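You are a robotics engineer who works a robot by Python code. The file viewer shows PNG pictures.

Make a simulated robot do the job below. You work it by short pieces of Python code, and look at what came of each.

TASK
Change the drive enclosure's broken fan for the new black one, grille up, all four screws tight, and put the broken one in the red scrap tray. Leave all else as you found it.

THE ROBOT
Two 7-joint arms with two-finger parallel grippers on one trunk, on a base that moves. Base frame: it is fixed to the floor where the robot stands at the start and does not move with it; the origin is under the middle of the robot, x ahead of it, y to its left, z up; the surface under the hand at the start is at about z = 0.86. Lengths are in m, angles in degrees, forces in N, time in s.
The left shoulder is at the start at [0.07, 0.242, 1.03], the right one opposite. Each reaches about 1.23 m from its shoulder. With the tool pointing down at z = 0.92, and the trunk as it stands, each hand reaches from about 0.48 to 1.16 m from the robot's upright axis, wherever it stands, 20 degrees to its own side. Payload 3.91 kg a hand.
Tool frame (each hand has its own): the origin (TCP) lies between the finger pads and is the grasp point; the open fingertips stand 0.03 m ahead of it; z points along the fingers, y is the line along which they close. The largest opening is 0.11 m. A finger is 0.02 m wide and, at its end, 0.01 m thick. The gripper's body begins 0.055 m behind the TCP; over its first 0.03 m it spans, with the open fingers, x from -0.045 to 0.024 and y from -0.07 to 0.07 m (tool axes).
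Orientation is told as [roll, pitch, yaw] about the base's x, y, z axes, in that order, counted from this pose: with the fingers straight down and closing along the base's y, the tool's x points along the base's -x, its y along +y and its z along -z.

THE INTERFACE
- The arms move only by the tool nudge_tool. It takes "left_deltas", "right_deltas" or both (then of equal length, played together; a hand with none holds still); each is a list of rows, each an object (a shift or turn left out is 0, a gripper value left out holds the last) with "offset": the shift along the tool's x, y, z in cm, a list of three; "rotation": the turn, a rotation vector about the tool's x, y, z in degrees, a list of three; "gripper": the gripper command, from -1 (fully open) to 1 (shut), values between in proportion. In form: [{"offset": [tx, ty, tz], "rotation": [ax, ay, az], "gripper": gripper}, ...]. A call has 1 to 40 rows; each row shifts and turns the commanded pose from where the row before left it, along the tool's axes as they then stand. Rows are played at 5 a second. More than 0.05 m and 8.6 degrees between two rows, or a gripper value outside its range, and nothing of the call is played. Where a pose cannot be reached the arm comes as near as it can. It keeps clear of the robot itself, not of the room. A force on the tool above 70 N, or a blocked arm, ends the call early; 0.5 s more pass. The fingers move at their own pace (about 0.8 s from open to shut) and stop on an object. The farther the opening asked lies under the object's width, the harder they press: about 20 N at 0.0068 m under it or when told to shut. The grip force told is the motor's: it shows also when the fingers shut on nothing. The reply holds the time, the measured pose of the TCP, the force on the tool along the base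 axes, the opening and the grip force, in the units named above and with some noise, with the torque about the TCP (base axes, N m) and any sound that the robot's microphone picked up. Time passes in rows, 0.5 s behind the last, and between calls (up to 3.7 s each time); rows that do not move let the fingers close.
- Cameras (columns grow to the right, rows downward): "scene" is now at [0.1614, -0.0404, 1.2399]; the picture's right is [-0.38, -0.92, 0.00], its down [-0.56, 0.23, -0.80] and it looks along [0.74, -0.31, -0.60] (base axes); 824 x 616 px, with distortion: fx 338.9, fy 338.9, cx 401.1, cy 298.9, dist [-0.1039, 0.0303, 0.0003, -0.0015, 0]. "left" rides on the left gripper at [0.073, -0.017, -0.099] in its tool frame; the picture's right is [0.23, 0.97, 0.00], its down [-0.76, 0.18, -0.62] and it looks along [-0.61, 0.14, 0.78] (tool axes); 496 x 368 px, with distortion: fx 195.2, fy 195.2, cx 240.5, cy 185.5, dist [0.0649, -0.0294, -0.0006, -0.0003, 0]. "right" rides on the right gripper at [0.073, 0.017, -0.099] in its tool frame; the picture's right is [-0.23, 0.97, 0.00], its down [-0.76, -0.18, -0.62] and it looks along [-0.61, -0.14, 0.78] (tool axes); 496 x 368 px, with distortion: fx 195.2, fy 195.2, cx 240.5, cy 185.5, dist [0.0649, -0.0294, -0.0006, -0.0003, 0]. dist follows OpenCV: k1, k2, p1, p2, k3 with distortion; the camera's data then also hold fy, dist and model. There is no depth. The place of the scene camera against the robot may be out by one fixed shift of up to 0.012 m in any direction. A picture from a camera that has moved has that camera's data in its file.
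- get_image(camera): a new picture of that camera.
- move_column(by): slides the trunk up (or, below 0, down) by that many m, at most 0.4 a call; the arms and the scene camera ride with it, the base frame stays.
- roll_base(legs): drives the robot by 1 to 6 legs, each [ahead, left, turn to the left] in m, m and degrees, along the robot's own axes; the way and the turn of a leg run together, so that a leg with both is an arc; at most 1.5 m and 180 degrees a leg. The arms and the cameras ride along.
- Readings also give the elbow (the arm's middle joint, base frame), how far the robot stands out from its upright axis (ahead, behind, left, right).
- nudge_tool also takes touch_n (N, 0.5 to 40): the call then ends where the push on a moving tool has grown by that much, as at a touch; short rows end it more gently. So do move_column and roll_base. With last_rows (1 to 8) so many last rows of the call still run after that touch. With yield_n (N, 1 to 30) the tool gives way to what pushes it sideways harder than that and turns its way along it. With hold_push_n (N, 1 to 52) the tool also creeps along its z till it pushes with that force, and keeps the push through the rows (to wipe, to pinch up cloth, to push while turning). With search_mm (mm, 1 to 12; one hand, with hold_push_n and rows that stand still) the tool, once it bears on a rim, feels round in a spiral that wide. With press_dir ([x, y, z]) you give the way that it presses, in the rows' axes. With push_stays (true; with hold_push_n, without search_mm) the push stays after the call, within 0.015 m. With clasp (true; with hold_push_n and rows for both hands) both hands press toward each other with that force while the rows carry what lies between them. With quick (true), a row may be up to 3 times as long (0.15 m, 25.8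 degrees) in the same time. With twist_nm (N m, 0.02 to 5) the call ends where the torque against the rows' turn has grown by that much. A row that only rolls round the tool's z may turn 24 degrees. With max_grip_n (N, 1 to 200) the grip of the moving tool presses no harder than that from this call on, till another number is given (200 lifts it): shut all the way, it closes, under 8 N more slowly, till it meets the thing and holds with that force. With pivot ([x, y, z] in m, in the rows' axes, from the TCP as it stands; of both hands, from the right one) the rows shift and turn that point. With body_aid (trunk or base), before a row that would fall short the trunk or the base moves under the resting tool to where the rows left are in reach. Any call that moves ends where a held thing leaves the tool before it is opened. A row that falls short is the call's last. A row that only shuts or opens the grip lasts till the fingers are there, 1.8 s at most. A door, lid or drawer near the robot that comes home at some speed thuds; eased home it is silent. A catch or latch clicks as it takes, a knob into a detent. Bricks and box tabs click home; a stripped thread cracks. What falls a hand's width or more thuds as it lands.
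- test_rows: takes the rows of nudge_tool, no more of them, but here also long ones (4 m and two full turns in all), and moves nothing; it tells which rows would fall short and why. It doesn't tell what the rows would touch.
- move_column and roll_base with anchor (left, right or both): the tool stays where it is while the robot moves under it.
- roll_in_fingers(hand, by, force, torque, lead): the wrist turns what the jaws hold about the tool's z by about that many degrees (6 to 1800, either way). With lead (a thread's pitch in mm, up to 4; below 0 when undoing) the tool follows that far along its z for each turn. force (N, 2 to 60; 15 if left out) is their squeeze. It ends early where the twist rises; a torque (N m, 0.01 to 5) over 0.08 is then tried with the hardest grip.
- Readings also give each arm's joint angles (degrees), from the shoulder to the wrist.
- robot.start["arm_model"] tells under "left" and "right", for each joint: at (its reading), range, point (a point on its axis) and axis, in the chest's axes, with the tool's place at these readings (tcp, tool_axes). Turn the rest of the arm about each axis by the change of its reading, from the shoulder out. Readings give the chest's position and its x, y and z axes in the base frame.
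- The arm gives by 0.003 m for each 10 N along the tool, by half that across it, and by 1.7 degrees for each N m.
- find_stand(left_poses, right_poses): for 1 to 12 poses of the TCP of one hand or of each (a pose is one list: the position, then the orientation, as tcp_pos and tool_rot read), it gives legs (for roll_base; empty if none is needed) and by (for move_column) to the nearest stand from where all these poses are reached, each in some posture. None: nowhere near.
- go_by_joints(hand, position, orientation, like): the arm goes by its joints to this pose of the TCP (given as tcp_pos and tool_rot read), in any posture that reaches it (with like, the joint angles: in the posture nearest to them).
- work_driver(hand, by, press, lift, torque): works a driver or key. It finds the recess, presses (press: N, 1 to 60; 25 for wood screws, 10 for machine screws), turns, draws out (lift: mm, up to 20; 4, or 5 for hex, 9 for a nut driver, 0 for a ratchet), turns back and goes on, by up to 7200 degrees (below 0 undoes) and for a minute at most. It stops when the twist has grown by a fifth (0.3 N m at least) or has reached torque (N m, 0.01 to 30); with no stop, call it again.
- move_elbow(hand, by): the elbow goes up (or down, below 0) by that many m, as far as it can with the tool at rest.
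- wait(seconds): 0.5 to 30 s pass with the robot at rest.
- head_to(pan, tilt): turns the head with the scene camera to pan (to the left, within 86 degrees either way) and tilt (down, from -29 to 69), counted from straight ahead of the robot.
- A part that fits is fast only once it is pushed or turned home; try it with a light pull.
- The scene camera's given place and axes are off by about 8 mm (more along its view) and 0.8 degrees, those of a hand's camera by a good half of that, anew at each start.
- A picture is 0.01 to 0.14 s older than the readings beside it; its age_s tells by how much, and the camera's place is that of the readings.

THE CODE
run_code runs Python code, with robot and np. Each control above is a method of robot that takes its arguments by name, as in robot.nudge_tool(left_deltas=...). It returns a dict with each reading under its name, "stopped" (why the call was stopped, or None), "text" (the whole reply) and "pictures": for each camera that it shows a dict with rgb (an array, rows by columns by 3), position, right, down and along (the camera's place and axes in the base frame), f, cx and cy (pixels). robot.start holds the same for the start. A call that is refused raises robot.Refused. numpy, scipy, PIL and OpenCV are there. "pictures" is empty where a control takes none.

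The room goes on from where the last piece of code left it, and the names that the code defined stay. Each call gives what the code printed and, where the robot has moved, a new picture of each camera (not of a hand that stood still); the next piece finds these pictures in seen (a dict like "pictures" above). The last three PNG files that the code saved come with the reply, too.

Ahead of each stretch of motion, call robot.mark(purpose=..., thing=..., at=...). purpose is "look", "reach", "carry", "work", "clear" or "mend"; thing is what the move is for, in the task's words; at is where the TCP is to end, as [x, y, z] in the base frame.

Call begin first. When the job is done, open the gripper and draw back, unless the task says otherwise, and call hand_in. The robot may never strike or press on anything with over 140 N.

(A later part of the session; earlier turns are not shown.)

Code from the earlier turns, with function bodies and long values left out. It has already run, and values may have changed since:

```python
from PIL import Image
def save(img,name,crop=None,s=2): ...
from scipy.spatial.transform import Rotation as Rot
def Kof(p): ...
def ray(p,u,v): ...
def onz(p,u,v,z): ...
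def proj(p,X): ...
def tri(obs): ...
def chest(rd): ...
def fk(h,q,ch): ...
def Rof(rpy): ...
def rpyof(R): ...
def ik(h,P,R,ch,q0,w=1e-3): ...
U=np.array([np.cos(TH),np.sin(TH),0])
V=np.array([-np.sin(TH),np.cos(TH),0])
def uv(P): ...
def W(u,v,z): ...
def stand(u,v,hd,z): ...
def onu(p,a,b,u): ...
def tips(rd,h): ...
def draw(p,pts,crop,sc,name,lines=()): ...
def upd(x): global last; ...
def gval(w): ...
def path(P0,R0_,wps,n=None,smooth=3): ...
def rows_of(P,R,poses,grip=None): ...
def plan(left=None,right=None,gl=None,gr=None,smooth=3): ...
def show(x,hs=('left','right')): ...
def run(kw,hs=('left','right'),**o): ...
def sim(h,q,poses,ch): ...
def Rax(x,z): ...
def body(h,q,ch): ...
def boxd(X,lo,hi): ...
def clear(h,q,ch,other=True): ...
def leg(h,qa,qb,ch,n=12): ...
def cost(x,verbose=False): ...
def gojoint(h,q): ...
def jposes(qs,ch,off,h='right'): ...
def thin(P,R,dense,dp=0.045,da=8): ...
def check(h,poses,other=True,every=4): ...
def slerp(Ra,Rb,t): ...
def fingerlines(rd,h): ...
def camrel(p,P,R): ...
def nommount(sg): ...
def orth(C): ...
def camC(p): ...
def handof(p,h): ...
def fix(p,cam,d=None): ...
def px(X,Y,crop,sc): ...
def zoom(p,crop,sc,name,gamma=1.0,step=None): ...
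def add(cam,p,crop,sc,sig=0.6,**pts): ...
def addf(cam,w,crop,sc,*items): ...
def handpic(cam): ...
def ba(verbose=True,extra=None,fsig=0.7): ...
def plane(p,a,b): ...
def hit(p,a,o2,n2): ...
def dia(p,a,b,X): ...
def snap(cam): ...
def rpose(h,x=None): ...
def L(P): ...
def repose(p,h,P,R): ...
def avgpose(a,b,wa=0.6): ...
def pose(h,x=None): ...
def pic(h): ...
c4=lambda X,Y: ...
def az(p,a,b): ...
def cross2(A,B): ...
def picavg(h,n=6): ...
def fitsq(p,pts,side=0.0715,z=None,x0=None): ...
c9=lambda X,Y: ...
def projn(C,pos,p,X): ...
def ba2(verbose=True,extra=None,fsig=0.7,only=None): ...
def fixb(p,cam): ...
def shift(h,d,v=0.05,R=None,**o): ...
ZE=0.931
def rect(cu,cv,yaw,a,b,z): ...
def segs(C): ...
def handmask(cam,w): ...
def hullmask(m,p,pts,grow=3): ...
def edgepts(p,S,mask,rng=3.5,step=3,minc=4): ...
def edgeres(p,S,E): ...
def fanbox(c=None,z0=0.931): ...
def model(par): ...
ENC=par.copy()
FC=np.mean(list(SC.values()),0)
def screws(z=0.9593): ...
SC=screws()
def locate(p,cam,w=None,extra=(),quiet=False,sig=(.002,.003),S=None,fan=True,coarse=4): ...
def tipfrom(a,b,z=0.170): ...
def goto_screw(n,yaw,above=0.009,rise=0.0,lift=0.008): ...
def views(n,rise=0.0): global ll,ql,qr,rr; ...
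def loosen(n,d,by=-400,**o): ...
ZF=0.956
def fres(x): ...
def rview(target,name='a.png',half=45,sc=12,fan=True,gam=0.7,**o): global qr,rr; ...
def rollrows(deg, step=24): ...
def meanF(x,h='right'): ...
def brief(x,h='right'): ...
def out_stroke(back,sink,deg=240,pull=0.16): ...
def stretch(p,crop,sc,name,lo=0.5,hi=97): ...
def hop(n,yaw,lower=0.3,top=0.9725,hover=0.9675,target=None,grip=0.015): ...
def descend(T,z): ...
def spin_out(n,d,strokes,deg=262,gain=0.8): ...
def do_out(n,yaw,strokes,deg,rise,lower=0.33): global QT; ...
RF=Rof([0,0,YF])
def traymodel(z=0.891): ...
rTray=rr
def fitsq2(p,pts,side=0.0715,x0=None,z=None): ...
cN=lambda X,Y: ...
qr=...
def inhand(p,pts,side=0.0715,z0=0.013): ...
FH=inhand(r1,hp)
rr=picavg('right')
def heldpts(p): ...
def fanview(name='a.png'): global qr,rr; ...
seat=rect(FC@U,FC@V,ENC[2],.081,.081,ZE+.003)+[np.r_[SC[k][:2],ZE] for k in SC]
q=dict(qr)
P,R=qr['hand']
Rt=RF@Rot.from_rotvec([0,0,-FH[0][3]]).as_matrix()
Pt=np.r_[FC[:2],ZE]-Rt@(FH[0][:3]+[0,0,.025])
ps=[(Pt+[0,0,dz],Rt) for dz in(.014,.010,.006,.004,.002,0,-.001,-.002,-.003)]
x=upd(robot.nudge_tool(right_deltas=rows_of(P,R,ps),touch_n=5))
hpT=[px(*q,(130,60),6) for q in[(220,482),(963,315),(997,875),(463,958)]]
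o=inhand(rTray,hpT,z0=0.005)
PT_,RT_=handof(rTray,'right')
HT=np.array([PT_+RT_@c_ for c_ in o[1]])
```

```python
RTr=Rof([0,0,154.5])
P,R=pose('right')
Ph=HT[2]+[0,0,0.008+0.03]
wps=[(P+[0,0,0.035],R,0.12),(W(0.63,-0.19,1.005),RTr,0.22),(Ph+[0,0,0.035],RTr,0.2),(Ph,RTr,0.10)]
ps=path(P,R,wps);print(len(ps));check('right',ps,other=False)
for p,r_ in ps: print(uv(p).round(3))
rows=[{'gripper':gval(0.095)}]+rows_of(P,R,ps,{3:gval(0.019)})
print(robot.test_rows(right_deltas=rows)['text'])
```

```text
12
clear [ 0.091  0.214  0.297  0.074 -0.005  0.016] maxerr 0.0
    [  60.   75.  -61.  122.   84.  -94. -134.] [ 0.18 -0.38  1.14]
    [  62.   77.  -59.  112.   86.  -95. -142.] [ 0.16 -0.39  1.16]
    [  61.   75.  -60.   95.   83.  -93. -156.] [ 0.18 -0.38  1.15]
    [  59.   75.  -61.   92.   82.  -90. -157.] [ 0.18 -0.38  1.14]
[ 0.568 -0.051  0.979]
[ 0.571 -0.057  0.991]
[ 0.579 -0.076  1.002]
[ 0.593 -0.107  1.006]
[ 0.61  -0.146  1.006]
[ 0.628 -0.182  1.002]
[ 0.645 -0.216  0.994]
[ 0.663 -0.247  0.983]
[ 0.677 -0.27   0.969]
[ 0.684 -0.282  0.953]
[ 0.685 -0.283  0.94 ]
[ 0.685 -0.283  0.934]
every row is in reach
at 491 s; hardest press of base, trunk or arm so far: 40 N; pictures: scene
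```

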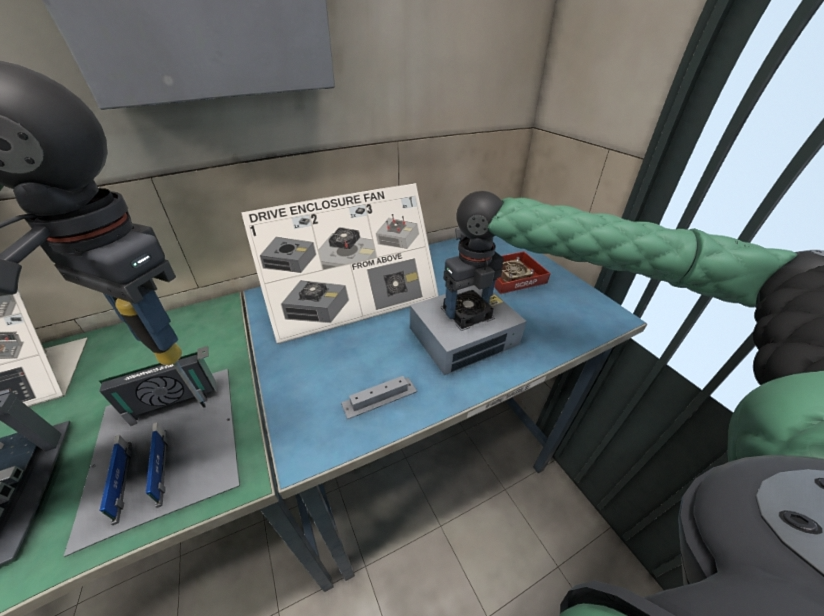

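```python
wps=[(P+[0,0,0.042],R,0.10),(W(0.63,-0.19,1.008),RTr,0.22),(Ph+[0,0,0.035],RTr,0.2),(Ph,RTr,0.10)]
ps=path(P,R,wps)
for p,r_ in ps[:5]: print(uv(p).round(3))
robot.mark(purpose='clear',thing='new black fan',at=L(P))
x=upd(robot.nudge_tool(right_deltas=[{'gripper':gval(0.097)}]));brief(x)
robot.mark(purpose='reach',thing='screw 1 in the broken fan',at=L(Ph))
x=upd(robot.nudge_tool(right_deltas=rows_of(P,R,ps,{5:gval(0.019)})));brief(x)
rr=picavg('right')
Image.fromarray((255*(rr['rgb']/255.)**.7).astype(np.uint8)).resize((992,736),Image.BICUBIC).save('a.png');zoom(rr,(190,0,400,200),6,'b.png',0.7)
```

```text
[ 0.568 -0.051  0.978]
[ 0.568 -0.051  0.99 ]
[ 0.572 -0.06   1.004]
[ 0.582 -0.082  1.011]
[ 0.597 -0.116  1.011]
491.1 None uv [ 0.5679 -0.052   0.972 ] [0.0, 0.5, 160.9] F [-0.09  0.65 -0.53] T [-0.03, 0.0, 0.0] w 0.0975 0.1 q7 -133.8 elb [ 0.18 -0.38  1.14] []
494.2 None uv [ 0.6846 -0.2843  0.9347] [0.1, 0.2, 154.6] F [ 0.6 -0.1  0.7] T [-0.03, -0.01, -0.02] w 0.0195 0.1 q7 -157.3 elb [ 0.18 -0.38  1.14] []
at 494 s; hardest press of base, trunk or arm so far: 40 N; pictures: scene, right, a.png, b.png
```

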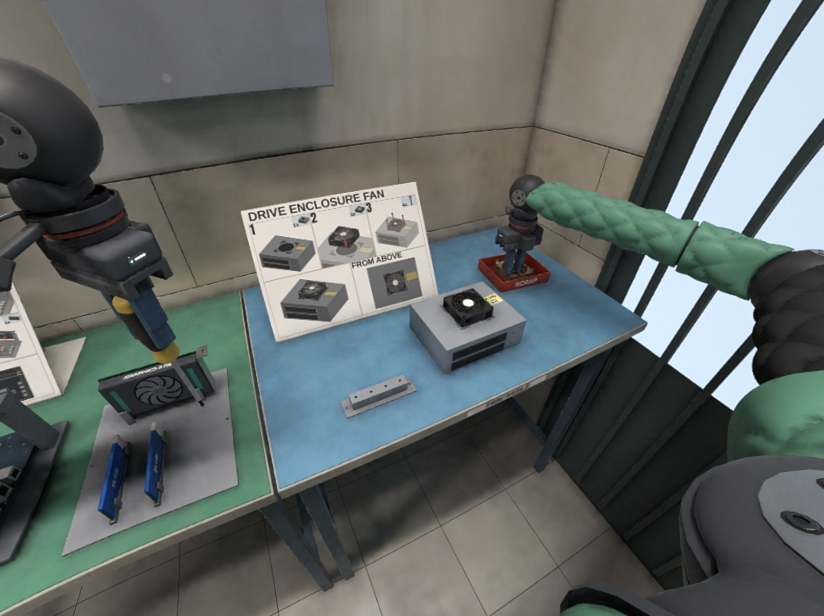

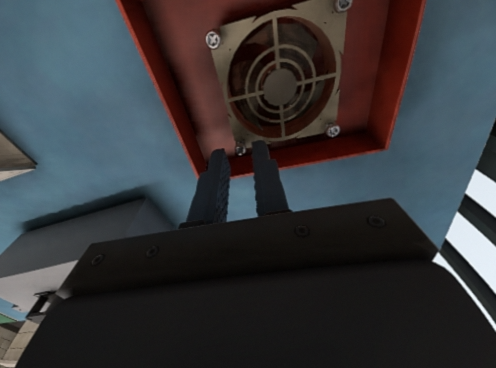

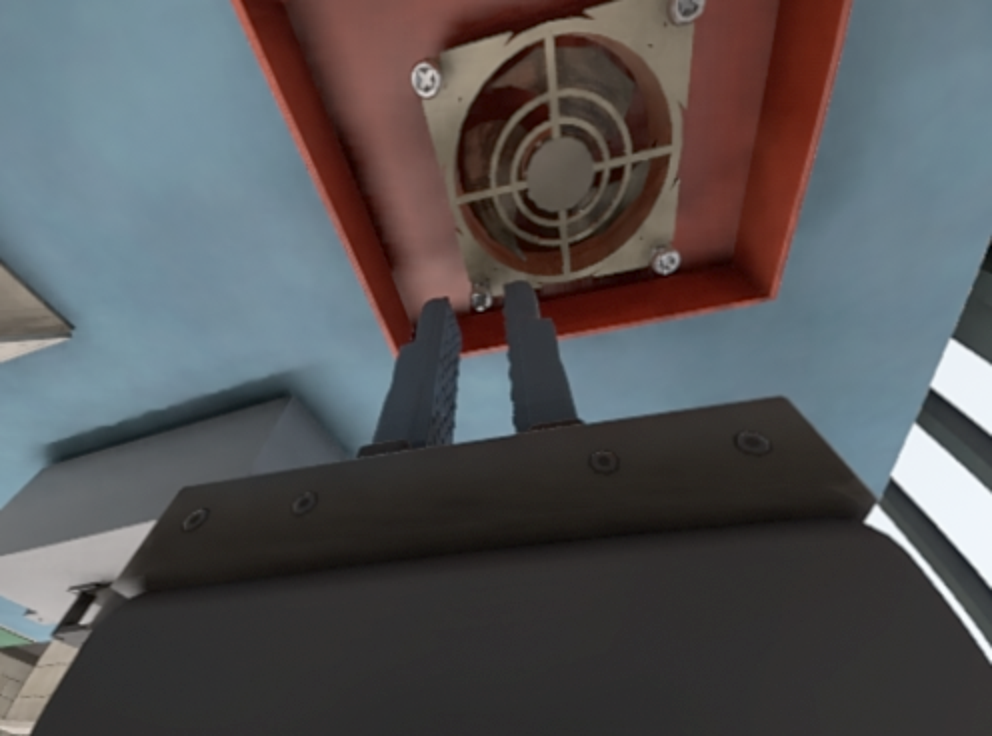

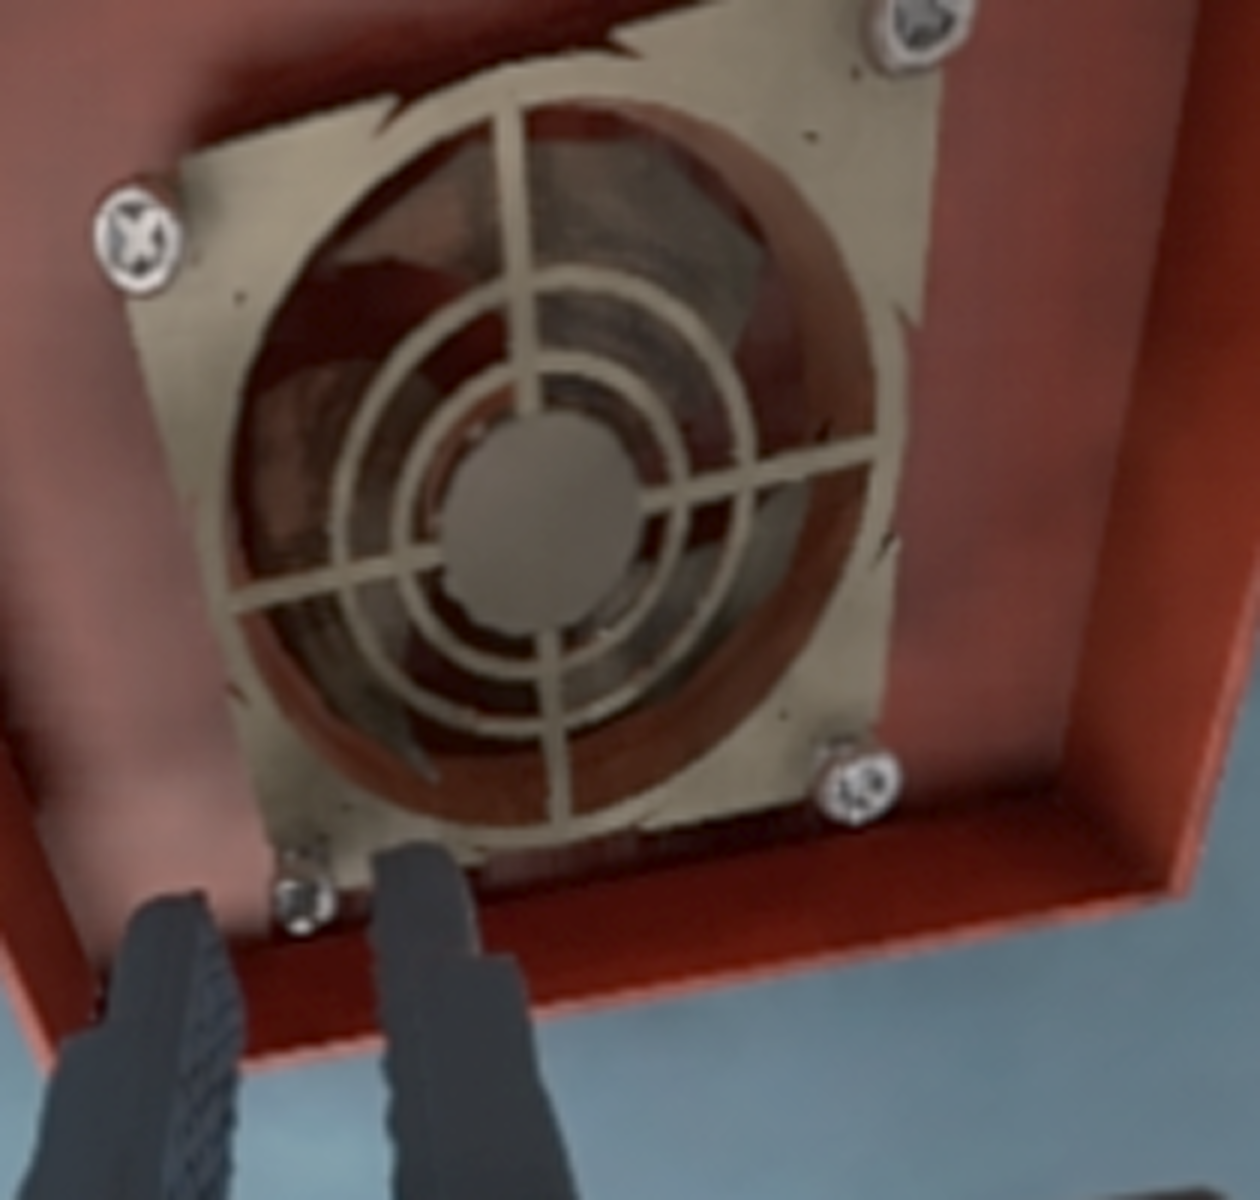

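```python
rT1=rr
hpx=[px(*q,(190,0),6) for q in[(303,905),(137,241),(922,14),(861,789)]]
qh=fix(handpic('right'),'right')
res=[]
for k in range(4):
    for d in(1,-1):
        pp=[hpx[(k+d*i)%4] for i in range(4)]
        xx,C,r_=fitsq2(qh,pp,0.0715,[0.035,0.035,0.038,0])
        if abs(xx[3])<.5 and abs(r_).max()<3: print(k,d,(xx[:3]*1000).round(1),np.degrees(xx[3]).round(2),r_,'\n',(C*1000).round(1));CT=C
P,R=handof(rr,'right');print(uv(P),np.array([uv(P+R@c_) for c_ in CT]))
```

```text
2 -1 [35.9 35.8 39.1] 0.38 [ 0.37 -0.1  -0.11  0.45 -0.25 -0.4  -0.16 -0.09] 
 [[71.4 71.8 39.1]
 [71.9  0.3 39.1]
 [ 0.4 -0.2 39.1]
 [-0.  71.3 39.1]]
[ 0.6845 -0.2842  0.9343] [[ 0.7466 -0.3643  0.8955]
 [ 0.7559 -0.2934  0.8954]
 [ 0.685  -0.2841  0.8952]
 [ 0.6757 -0.355   0.8953]]
at 494 s; hardest press of base, trunk or arm so far: 40 N; pictures: none, as the robot has not moved
```

```python
def pinch(c,depth=0.0045,name='screw 1'):
    d=(np.array(c)-[0,0,0.03-depth])*100
    P,R=rpose('right')
    robot.mark(purpose='reach',thing=name+' in the broken fan',at=L(P+R@d/100))
    rows=[{'offset':[float(d[0]),float(d[1]),float(d[2]*.45)]},{'offset':[0,0,float(d[2]*.4)]},{'offset':[0,0,float(d[2]*.15)]}]
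    x=upd(robot.nudge_tool(right_deltas=rows));brief(x)
    if x['stopped'] or np.linalg.norm(x['right_ft_force'])>5: return None
    x=upd(robot.nudge_tool(right_deltas=[{'gripper':1}]));brief(x);return x
x=pinch(CT[2])
rr=picavg('right');zoom(rr,(200,110,290,190),12,'a.png',0.6)
```

```text
495.0 None uv [ 0.6851 -0.2836  0.922 ] [0.2, 0.1, 154.5] F [-0.5 -0.5 -0.5] T [0.01, 0.03, 0.01] w 0.0195 0.0 q7 -157.3 elb [ 0.18 -0.38  1.14] []
495.8 None uv [ 0.6843 -0.2845  0.9218] [0.1, 0.0, 154.6] F [-0.27  0.1   0.23] T [0.0, -0.02, -0.01] w 0.008 20.2 q7 -157.4 elb [ 0.18 -0.38  1.14] []
at 496 s; hardest press of base, trunk or arm so far: 40 N; pictures: scene, right, a.png
```

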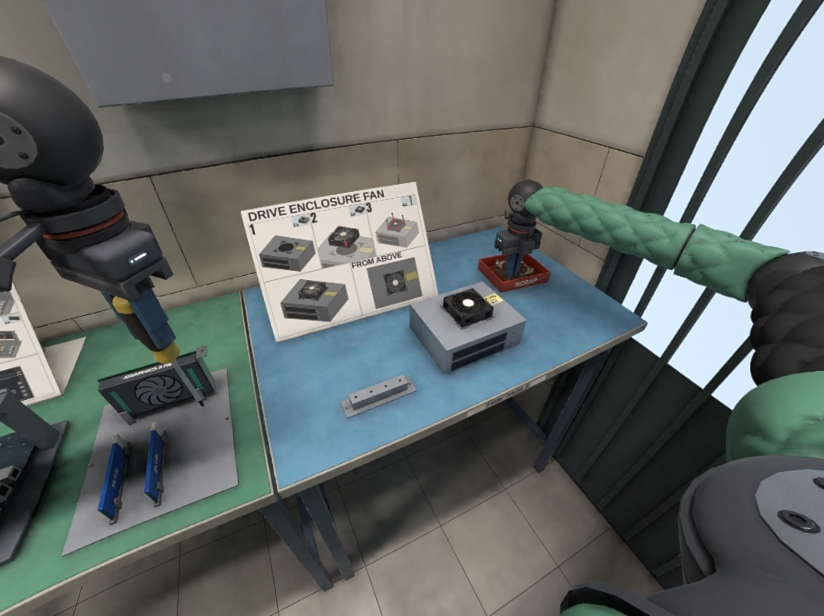

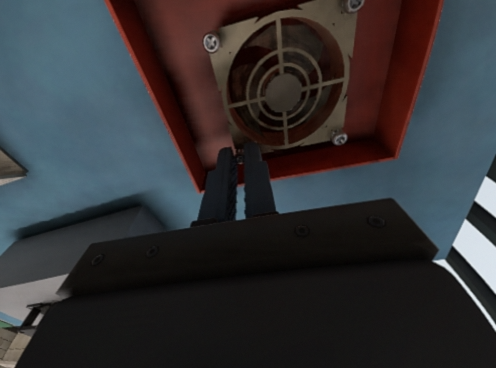

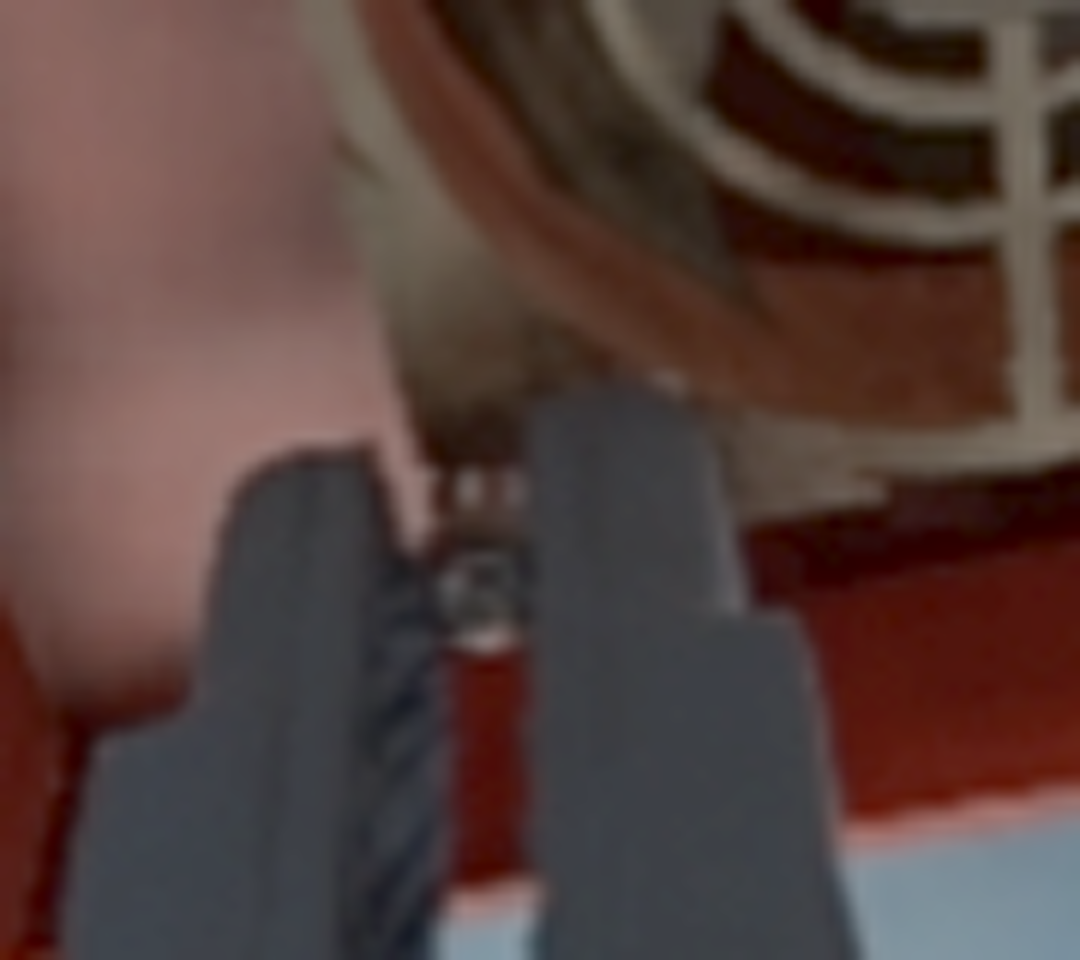

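```python
TIPZ=0.0588
ROFF=np.array([0,0,0.0035])
def carry_screw(n,name,yaw=161.1,hover=0.006,go=True):
    P,R=pose('right');Rt=Rof([0,0,yaw])
    Ph=np.r_[SC[n][:2],ZF+hover+TIPZ]+ROFF
    mid=W(*(uv(P)[:2]*.55+uv(Ph)[:2]*.45),1.03)
    wps=[(P+[0,0,0.040],R,0.045),(P+[0,0,0.06],R,0.12),(mid,None,0.2),(Ph+[0,0,0.016],Rt,0.2),(Ph,Rt,0.05)]
    ps=path(P,R,wps)
    if not go:
        check('right',ps,other=False);print(np.array([uv(p) for p,r_ in ps]).round(3));return
    robot.mark(purpose='carry',thing=name,at=L(Ph))
    x=upd(robot.nudge_tool(right_deltas=rows_of(P,R,ps)));brief(x);return x
carry_screw('BR','screw 1',go=False)
x=carry_screw('BR','screw 1')
rr=picavg('right',10);zoom(rr,(200,90,290,180),12,'a.png',0.6)
Image.fromarray((255*(rr['rgb']/255.)**.7).astype(np.uint8)).resize((992,736),Image.BICUBIC).save('b.png')
```

```text
clear [0.095 0.212 0.272 0.065 0.014 0.01 ] maxerr 0.0
    [  59.   74.  -61.   92.   82.  -90. -158.] [ 0.18 -0.38  1.13]
    [  61.   75.  -60.   92.   83.  -92. -157.] [ 0.18 -0.38  1.14]
    [  64.   76.  -59.  103.   85.  -98. -148.] [ 0.18 -0.39  1.16]
    [  65.   74.  -58.  116.   87. -100. -139.] [ 0.19 -0.38  1.15]
    [  64.   74.  -59.  116.   87.  -99. -139.] [ 0.19 -0.38  1.15]
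[[ 0.685 -0.284  0.924]
 [ 0.685 -0.284  0.93 ]
 [ 0.685 -0.284  0.939]
 [ 0.685 -0.284  0.947]
 [ 0.685 -0.284  0.958]
 [ 0.683 -0.279  0.972]
 [ 0.676 -0.263  0.989]
 [ 0.665 -0.236  1.008]
 [ 0.652 -0.203  1.022]
 [ 0.638 -0.17   1.031]
 [ 0.623 -0.134  1.036]
 [ 0.612 -0.107  1.036]
 [ 0.605 -0.091  1.032]
 [ 0.604 -0.087  1.028]
 [ 0.604 -0.087  1.024]]
499.2 None uv [ 0.6029 -0.0864  1.0242] [0.2, 0.1, 161.0] F [ 0.  -0.6  0.1] T [0.03, 0.01, 0.0] w 0.008 19.6 q7 -138.8 elb [ 0.19 -0.38  1.15] []
at 499 s; hardest press of base, trunk or arm so far: 40 N; pictures: scene, right, a.png, b.png
```

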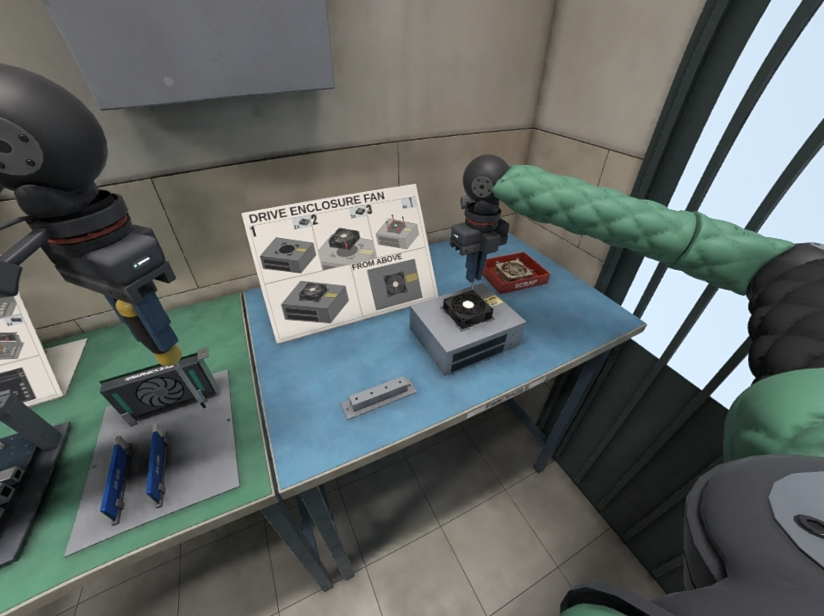

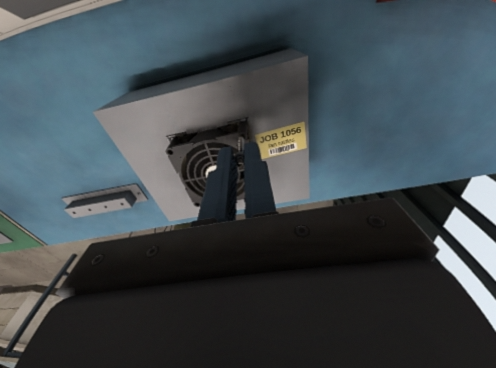

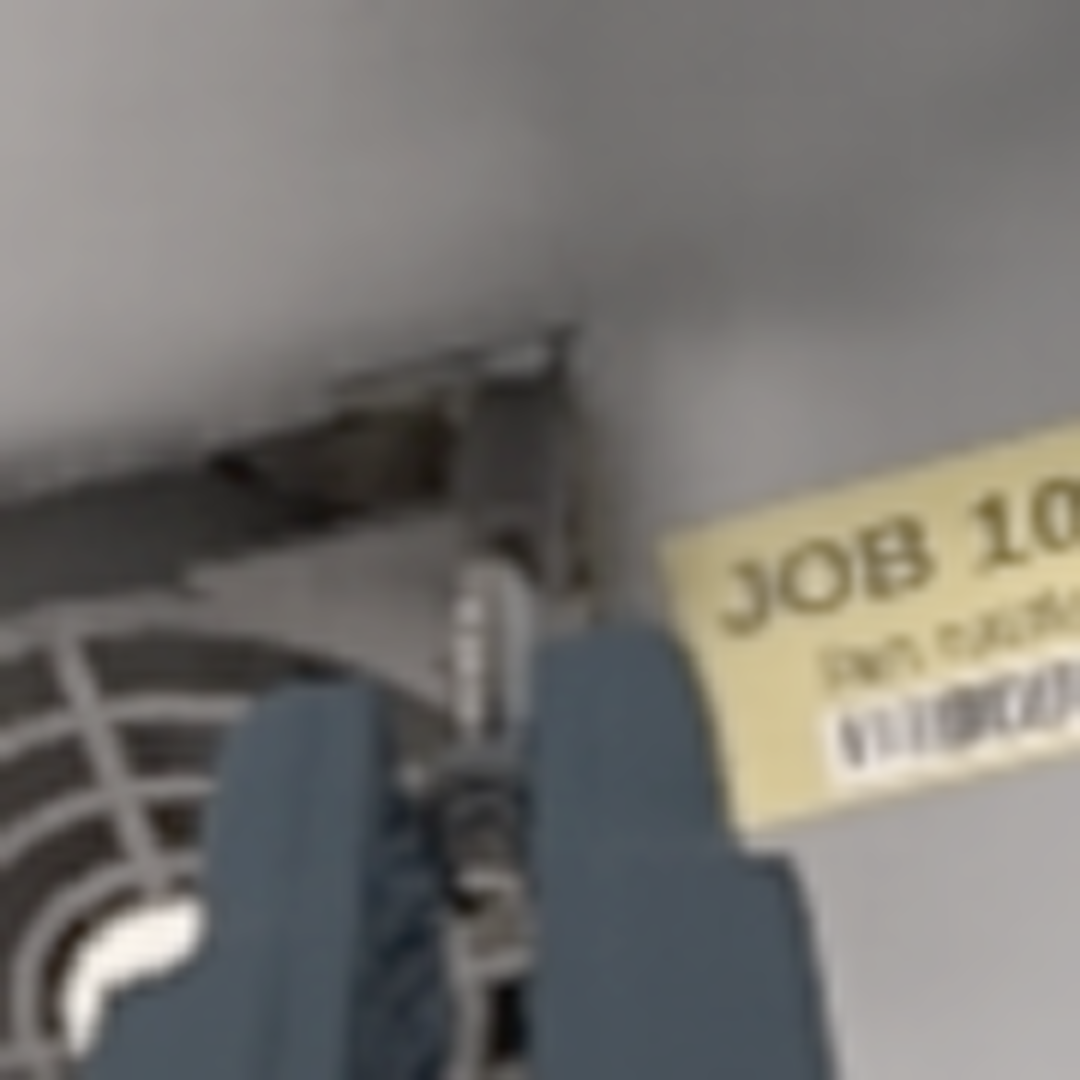

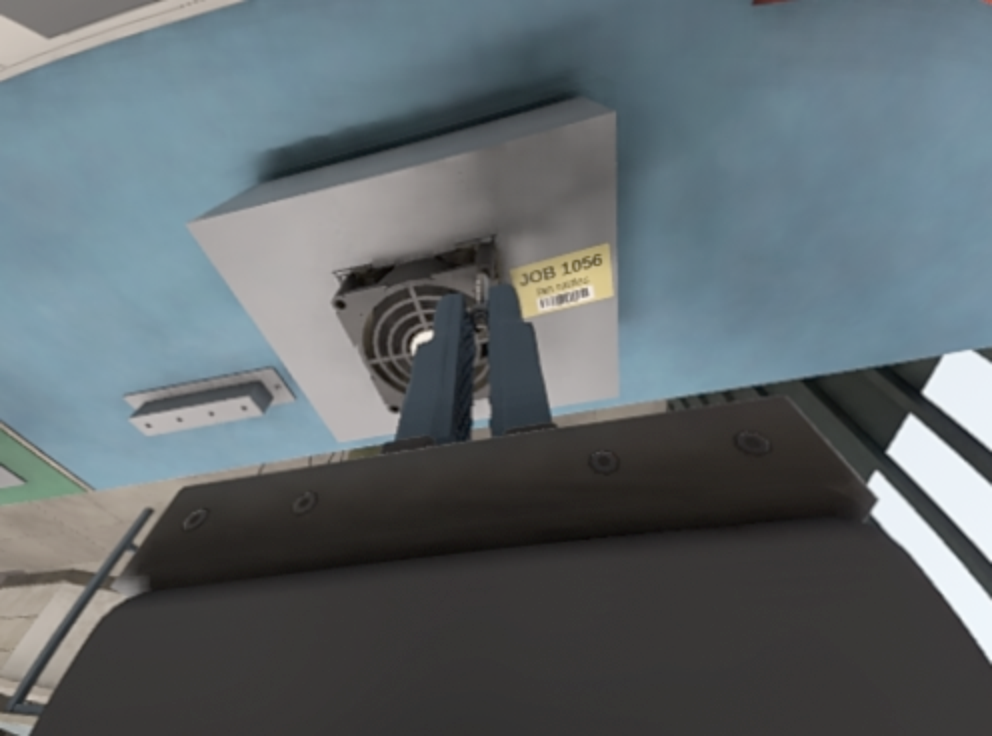

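```python
def circ(c,r,R=np.eye(3),n=24): return [np.array(c)+R@np.array([r*np.cos(a),r*np.sin(a),0]) for a in np.linspace(0,2*np.pi,n+1)]
def screwview(n,tip=(0,0,TIPZ),crop=(225,122,257,166),sc=24,name='a.png',new=False,gam=0.7):
    global rr,qr
    if new: rr=picavg('right',10)
    qr=locate(rr,'right',sig=(.004,.003));P,R=qr['hand']
    T=P+R@np.array(tip);H=np.r_[SC[n][:2],ZF]
    q=dict(qr);g=(q['rgb']/255.)**gam;sub=g[crop[1]:crop[3],crop[0]:crop[2]];g=np.clip((g-sub.min())/(np.percentile(sub,99)-sub.min()),0,1);q['rgb']=(255*g).astype(np.uint8)
    draw(q,[T,H],crop,sc,'t1.png',lines=[circ(T,.002,R),circ(H,.00225),circ(P+R@np.array([tip[0],tip[1],tip[2]-.0333]),.004,R)])
    draw(q,[],crop,sc,'t2.png')
    Image.fromarray(np.hstack([np.array(Image.open('t1.png')),np.array(Image.open('t2.png'))])).save(name)
    print('tip-hole uv',(uv(T-H)*1000).round(2),'hole in hand',(R.T@(H-P)*1000).round(2),'rpy',rpyof(R).round(2))
    return T-H
d=screwview('BR')
q=dict(qr);q['rgb']=(255*(q['rgb']/255.)**.7).astype(np.uint8)
draw(q,[],(155,110,260,215),10,'b.png',lines=[circ(np.r_[SC[k][:2],ZF],.00225) for k in SC])
```

```text
right edges 177 [44 57 42  2  0 17  8  7] med 0.06 cam e [-1.2 -2.4  2.6] [-0.01  0.03 -0.01] hand shift uv [ 0.5  1.  -3.5]
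tip-hole uv [0.24 1.71 5.5 ] hole in hand [-0.23  1.69 64.3 ] rpy [  0.21   0.09 161.02]
at 499 s; hardest press of base, trunk or arm so far: 40 N; pictures: t2.png, a.png, b.png
```

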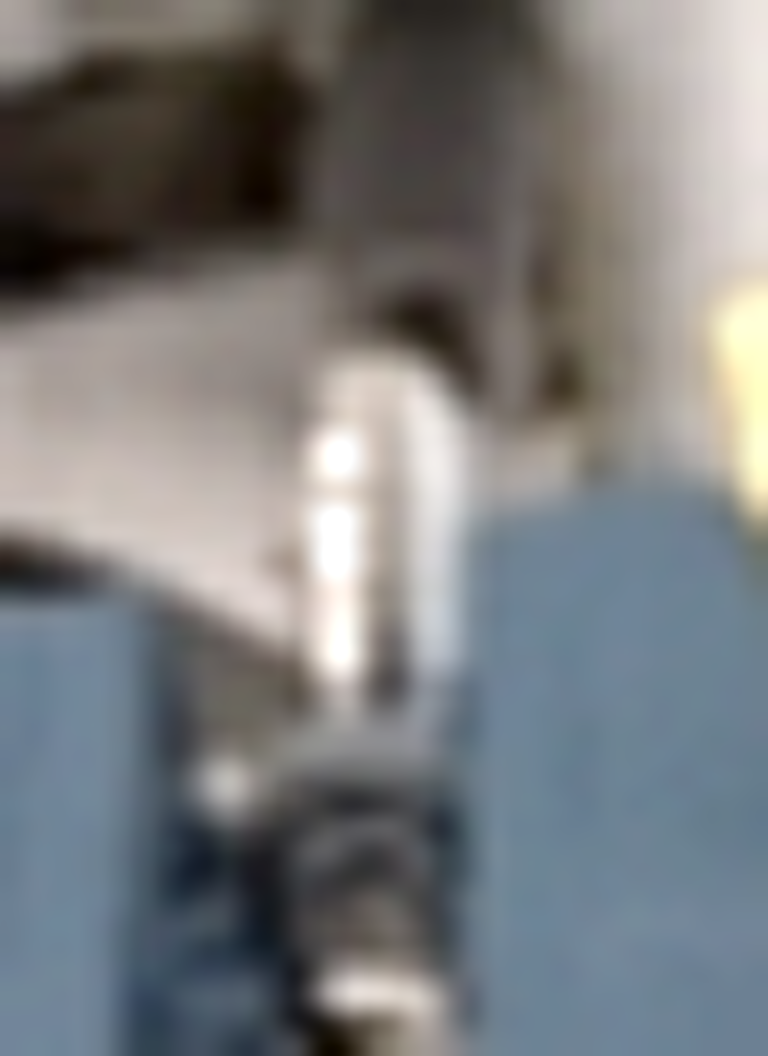

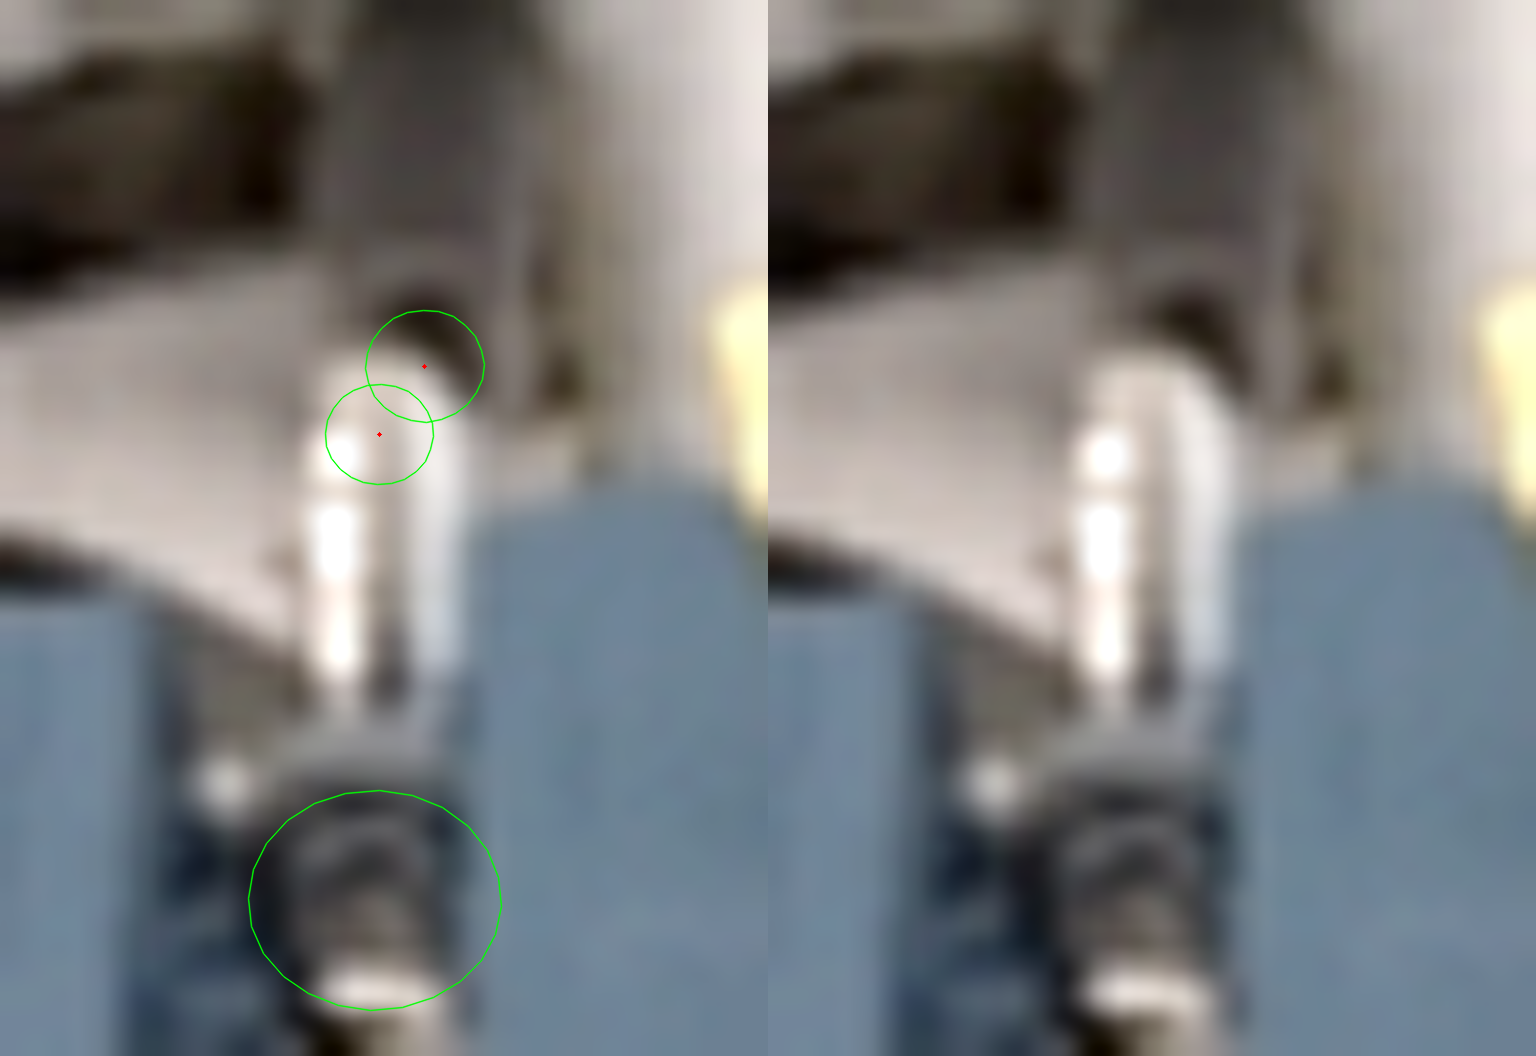

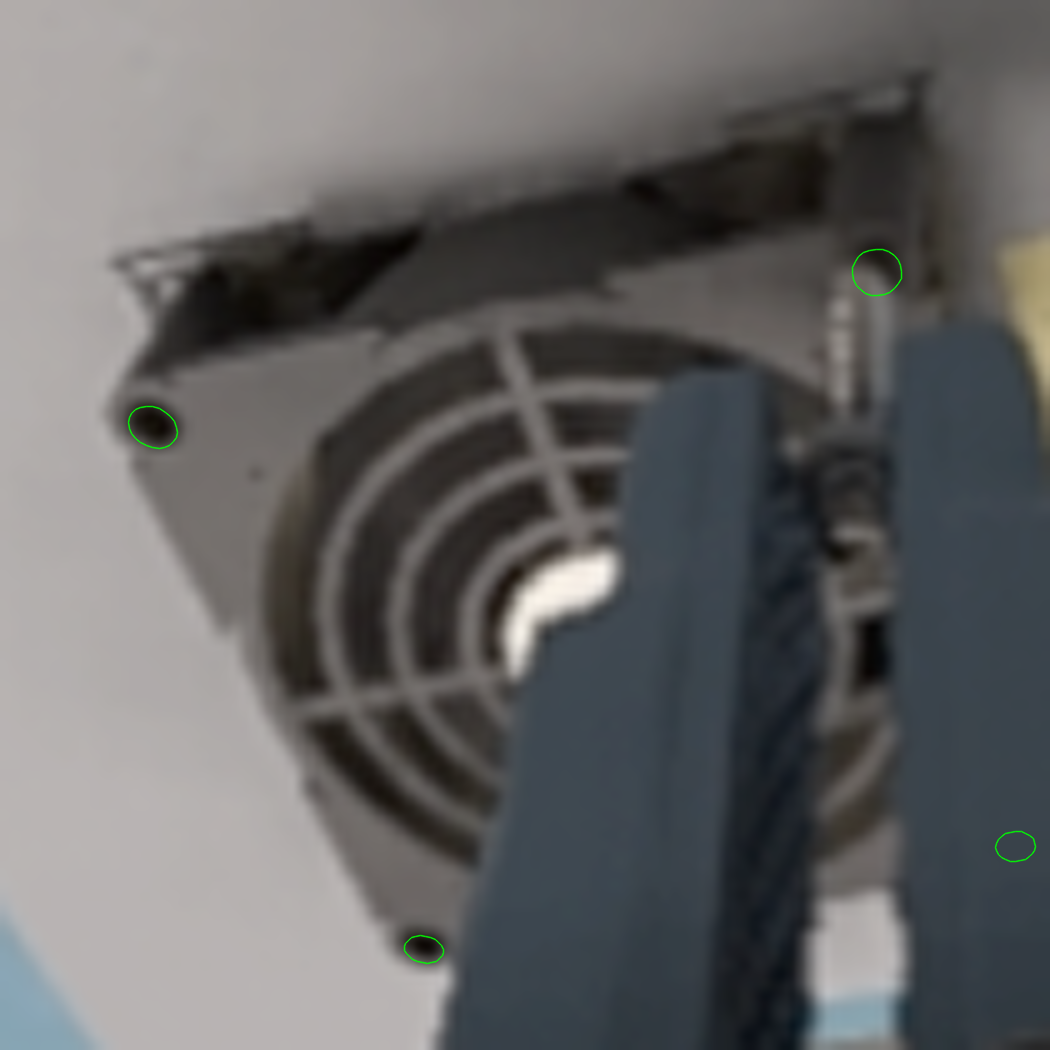

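```python
TIPZ=0.0599
robot.mark(purpose='carry',thing='screw 1',at=L(np.r_[SC['BR'][:2],ZF+TIPZ+.005]))
x=upd(robot.nudge_tool(right_deltas=[{'offset':[-0.04,0.15,0.12]},{'offset':[0,0,0.13]}]));brief(x)
d=screwview('BR',tip=(0,0,TIPZ),new=True)
```

```text
499.9 None uv [ 0.6032 -0.0867  1.0215] [0.2, 0.1, 161.0] F [-1.3  0.5 -0.7] T [-0.02, 0.01, 0.02] w 0.008 19.9 q7 -139.0 elb [ 0.19 -0.38  1.15] []
right edges 175 [45 57 43  0  0 17  8  5] med 0.06 cam e [-0.  -2.2  2.9] [-0.01 -0.    0.01] hand shift uv [-0.1  0.  -3.6]
tip-hole uv [-0.7   0.02  2.31] hole in hand [ 0.69 -0.   62.21] rpy [  0.19   0.11 161.03]
at 500 s; hardest press of base, trunk or arm so far: 40 N; pictures: scene, t1.png, t2.png, a.png
```

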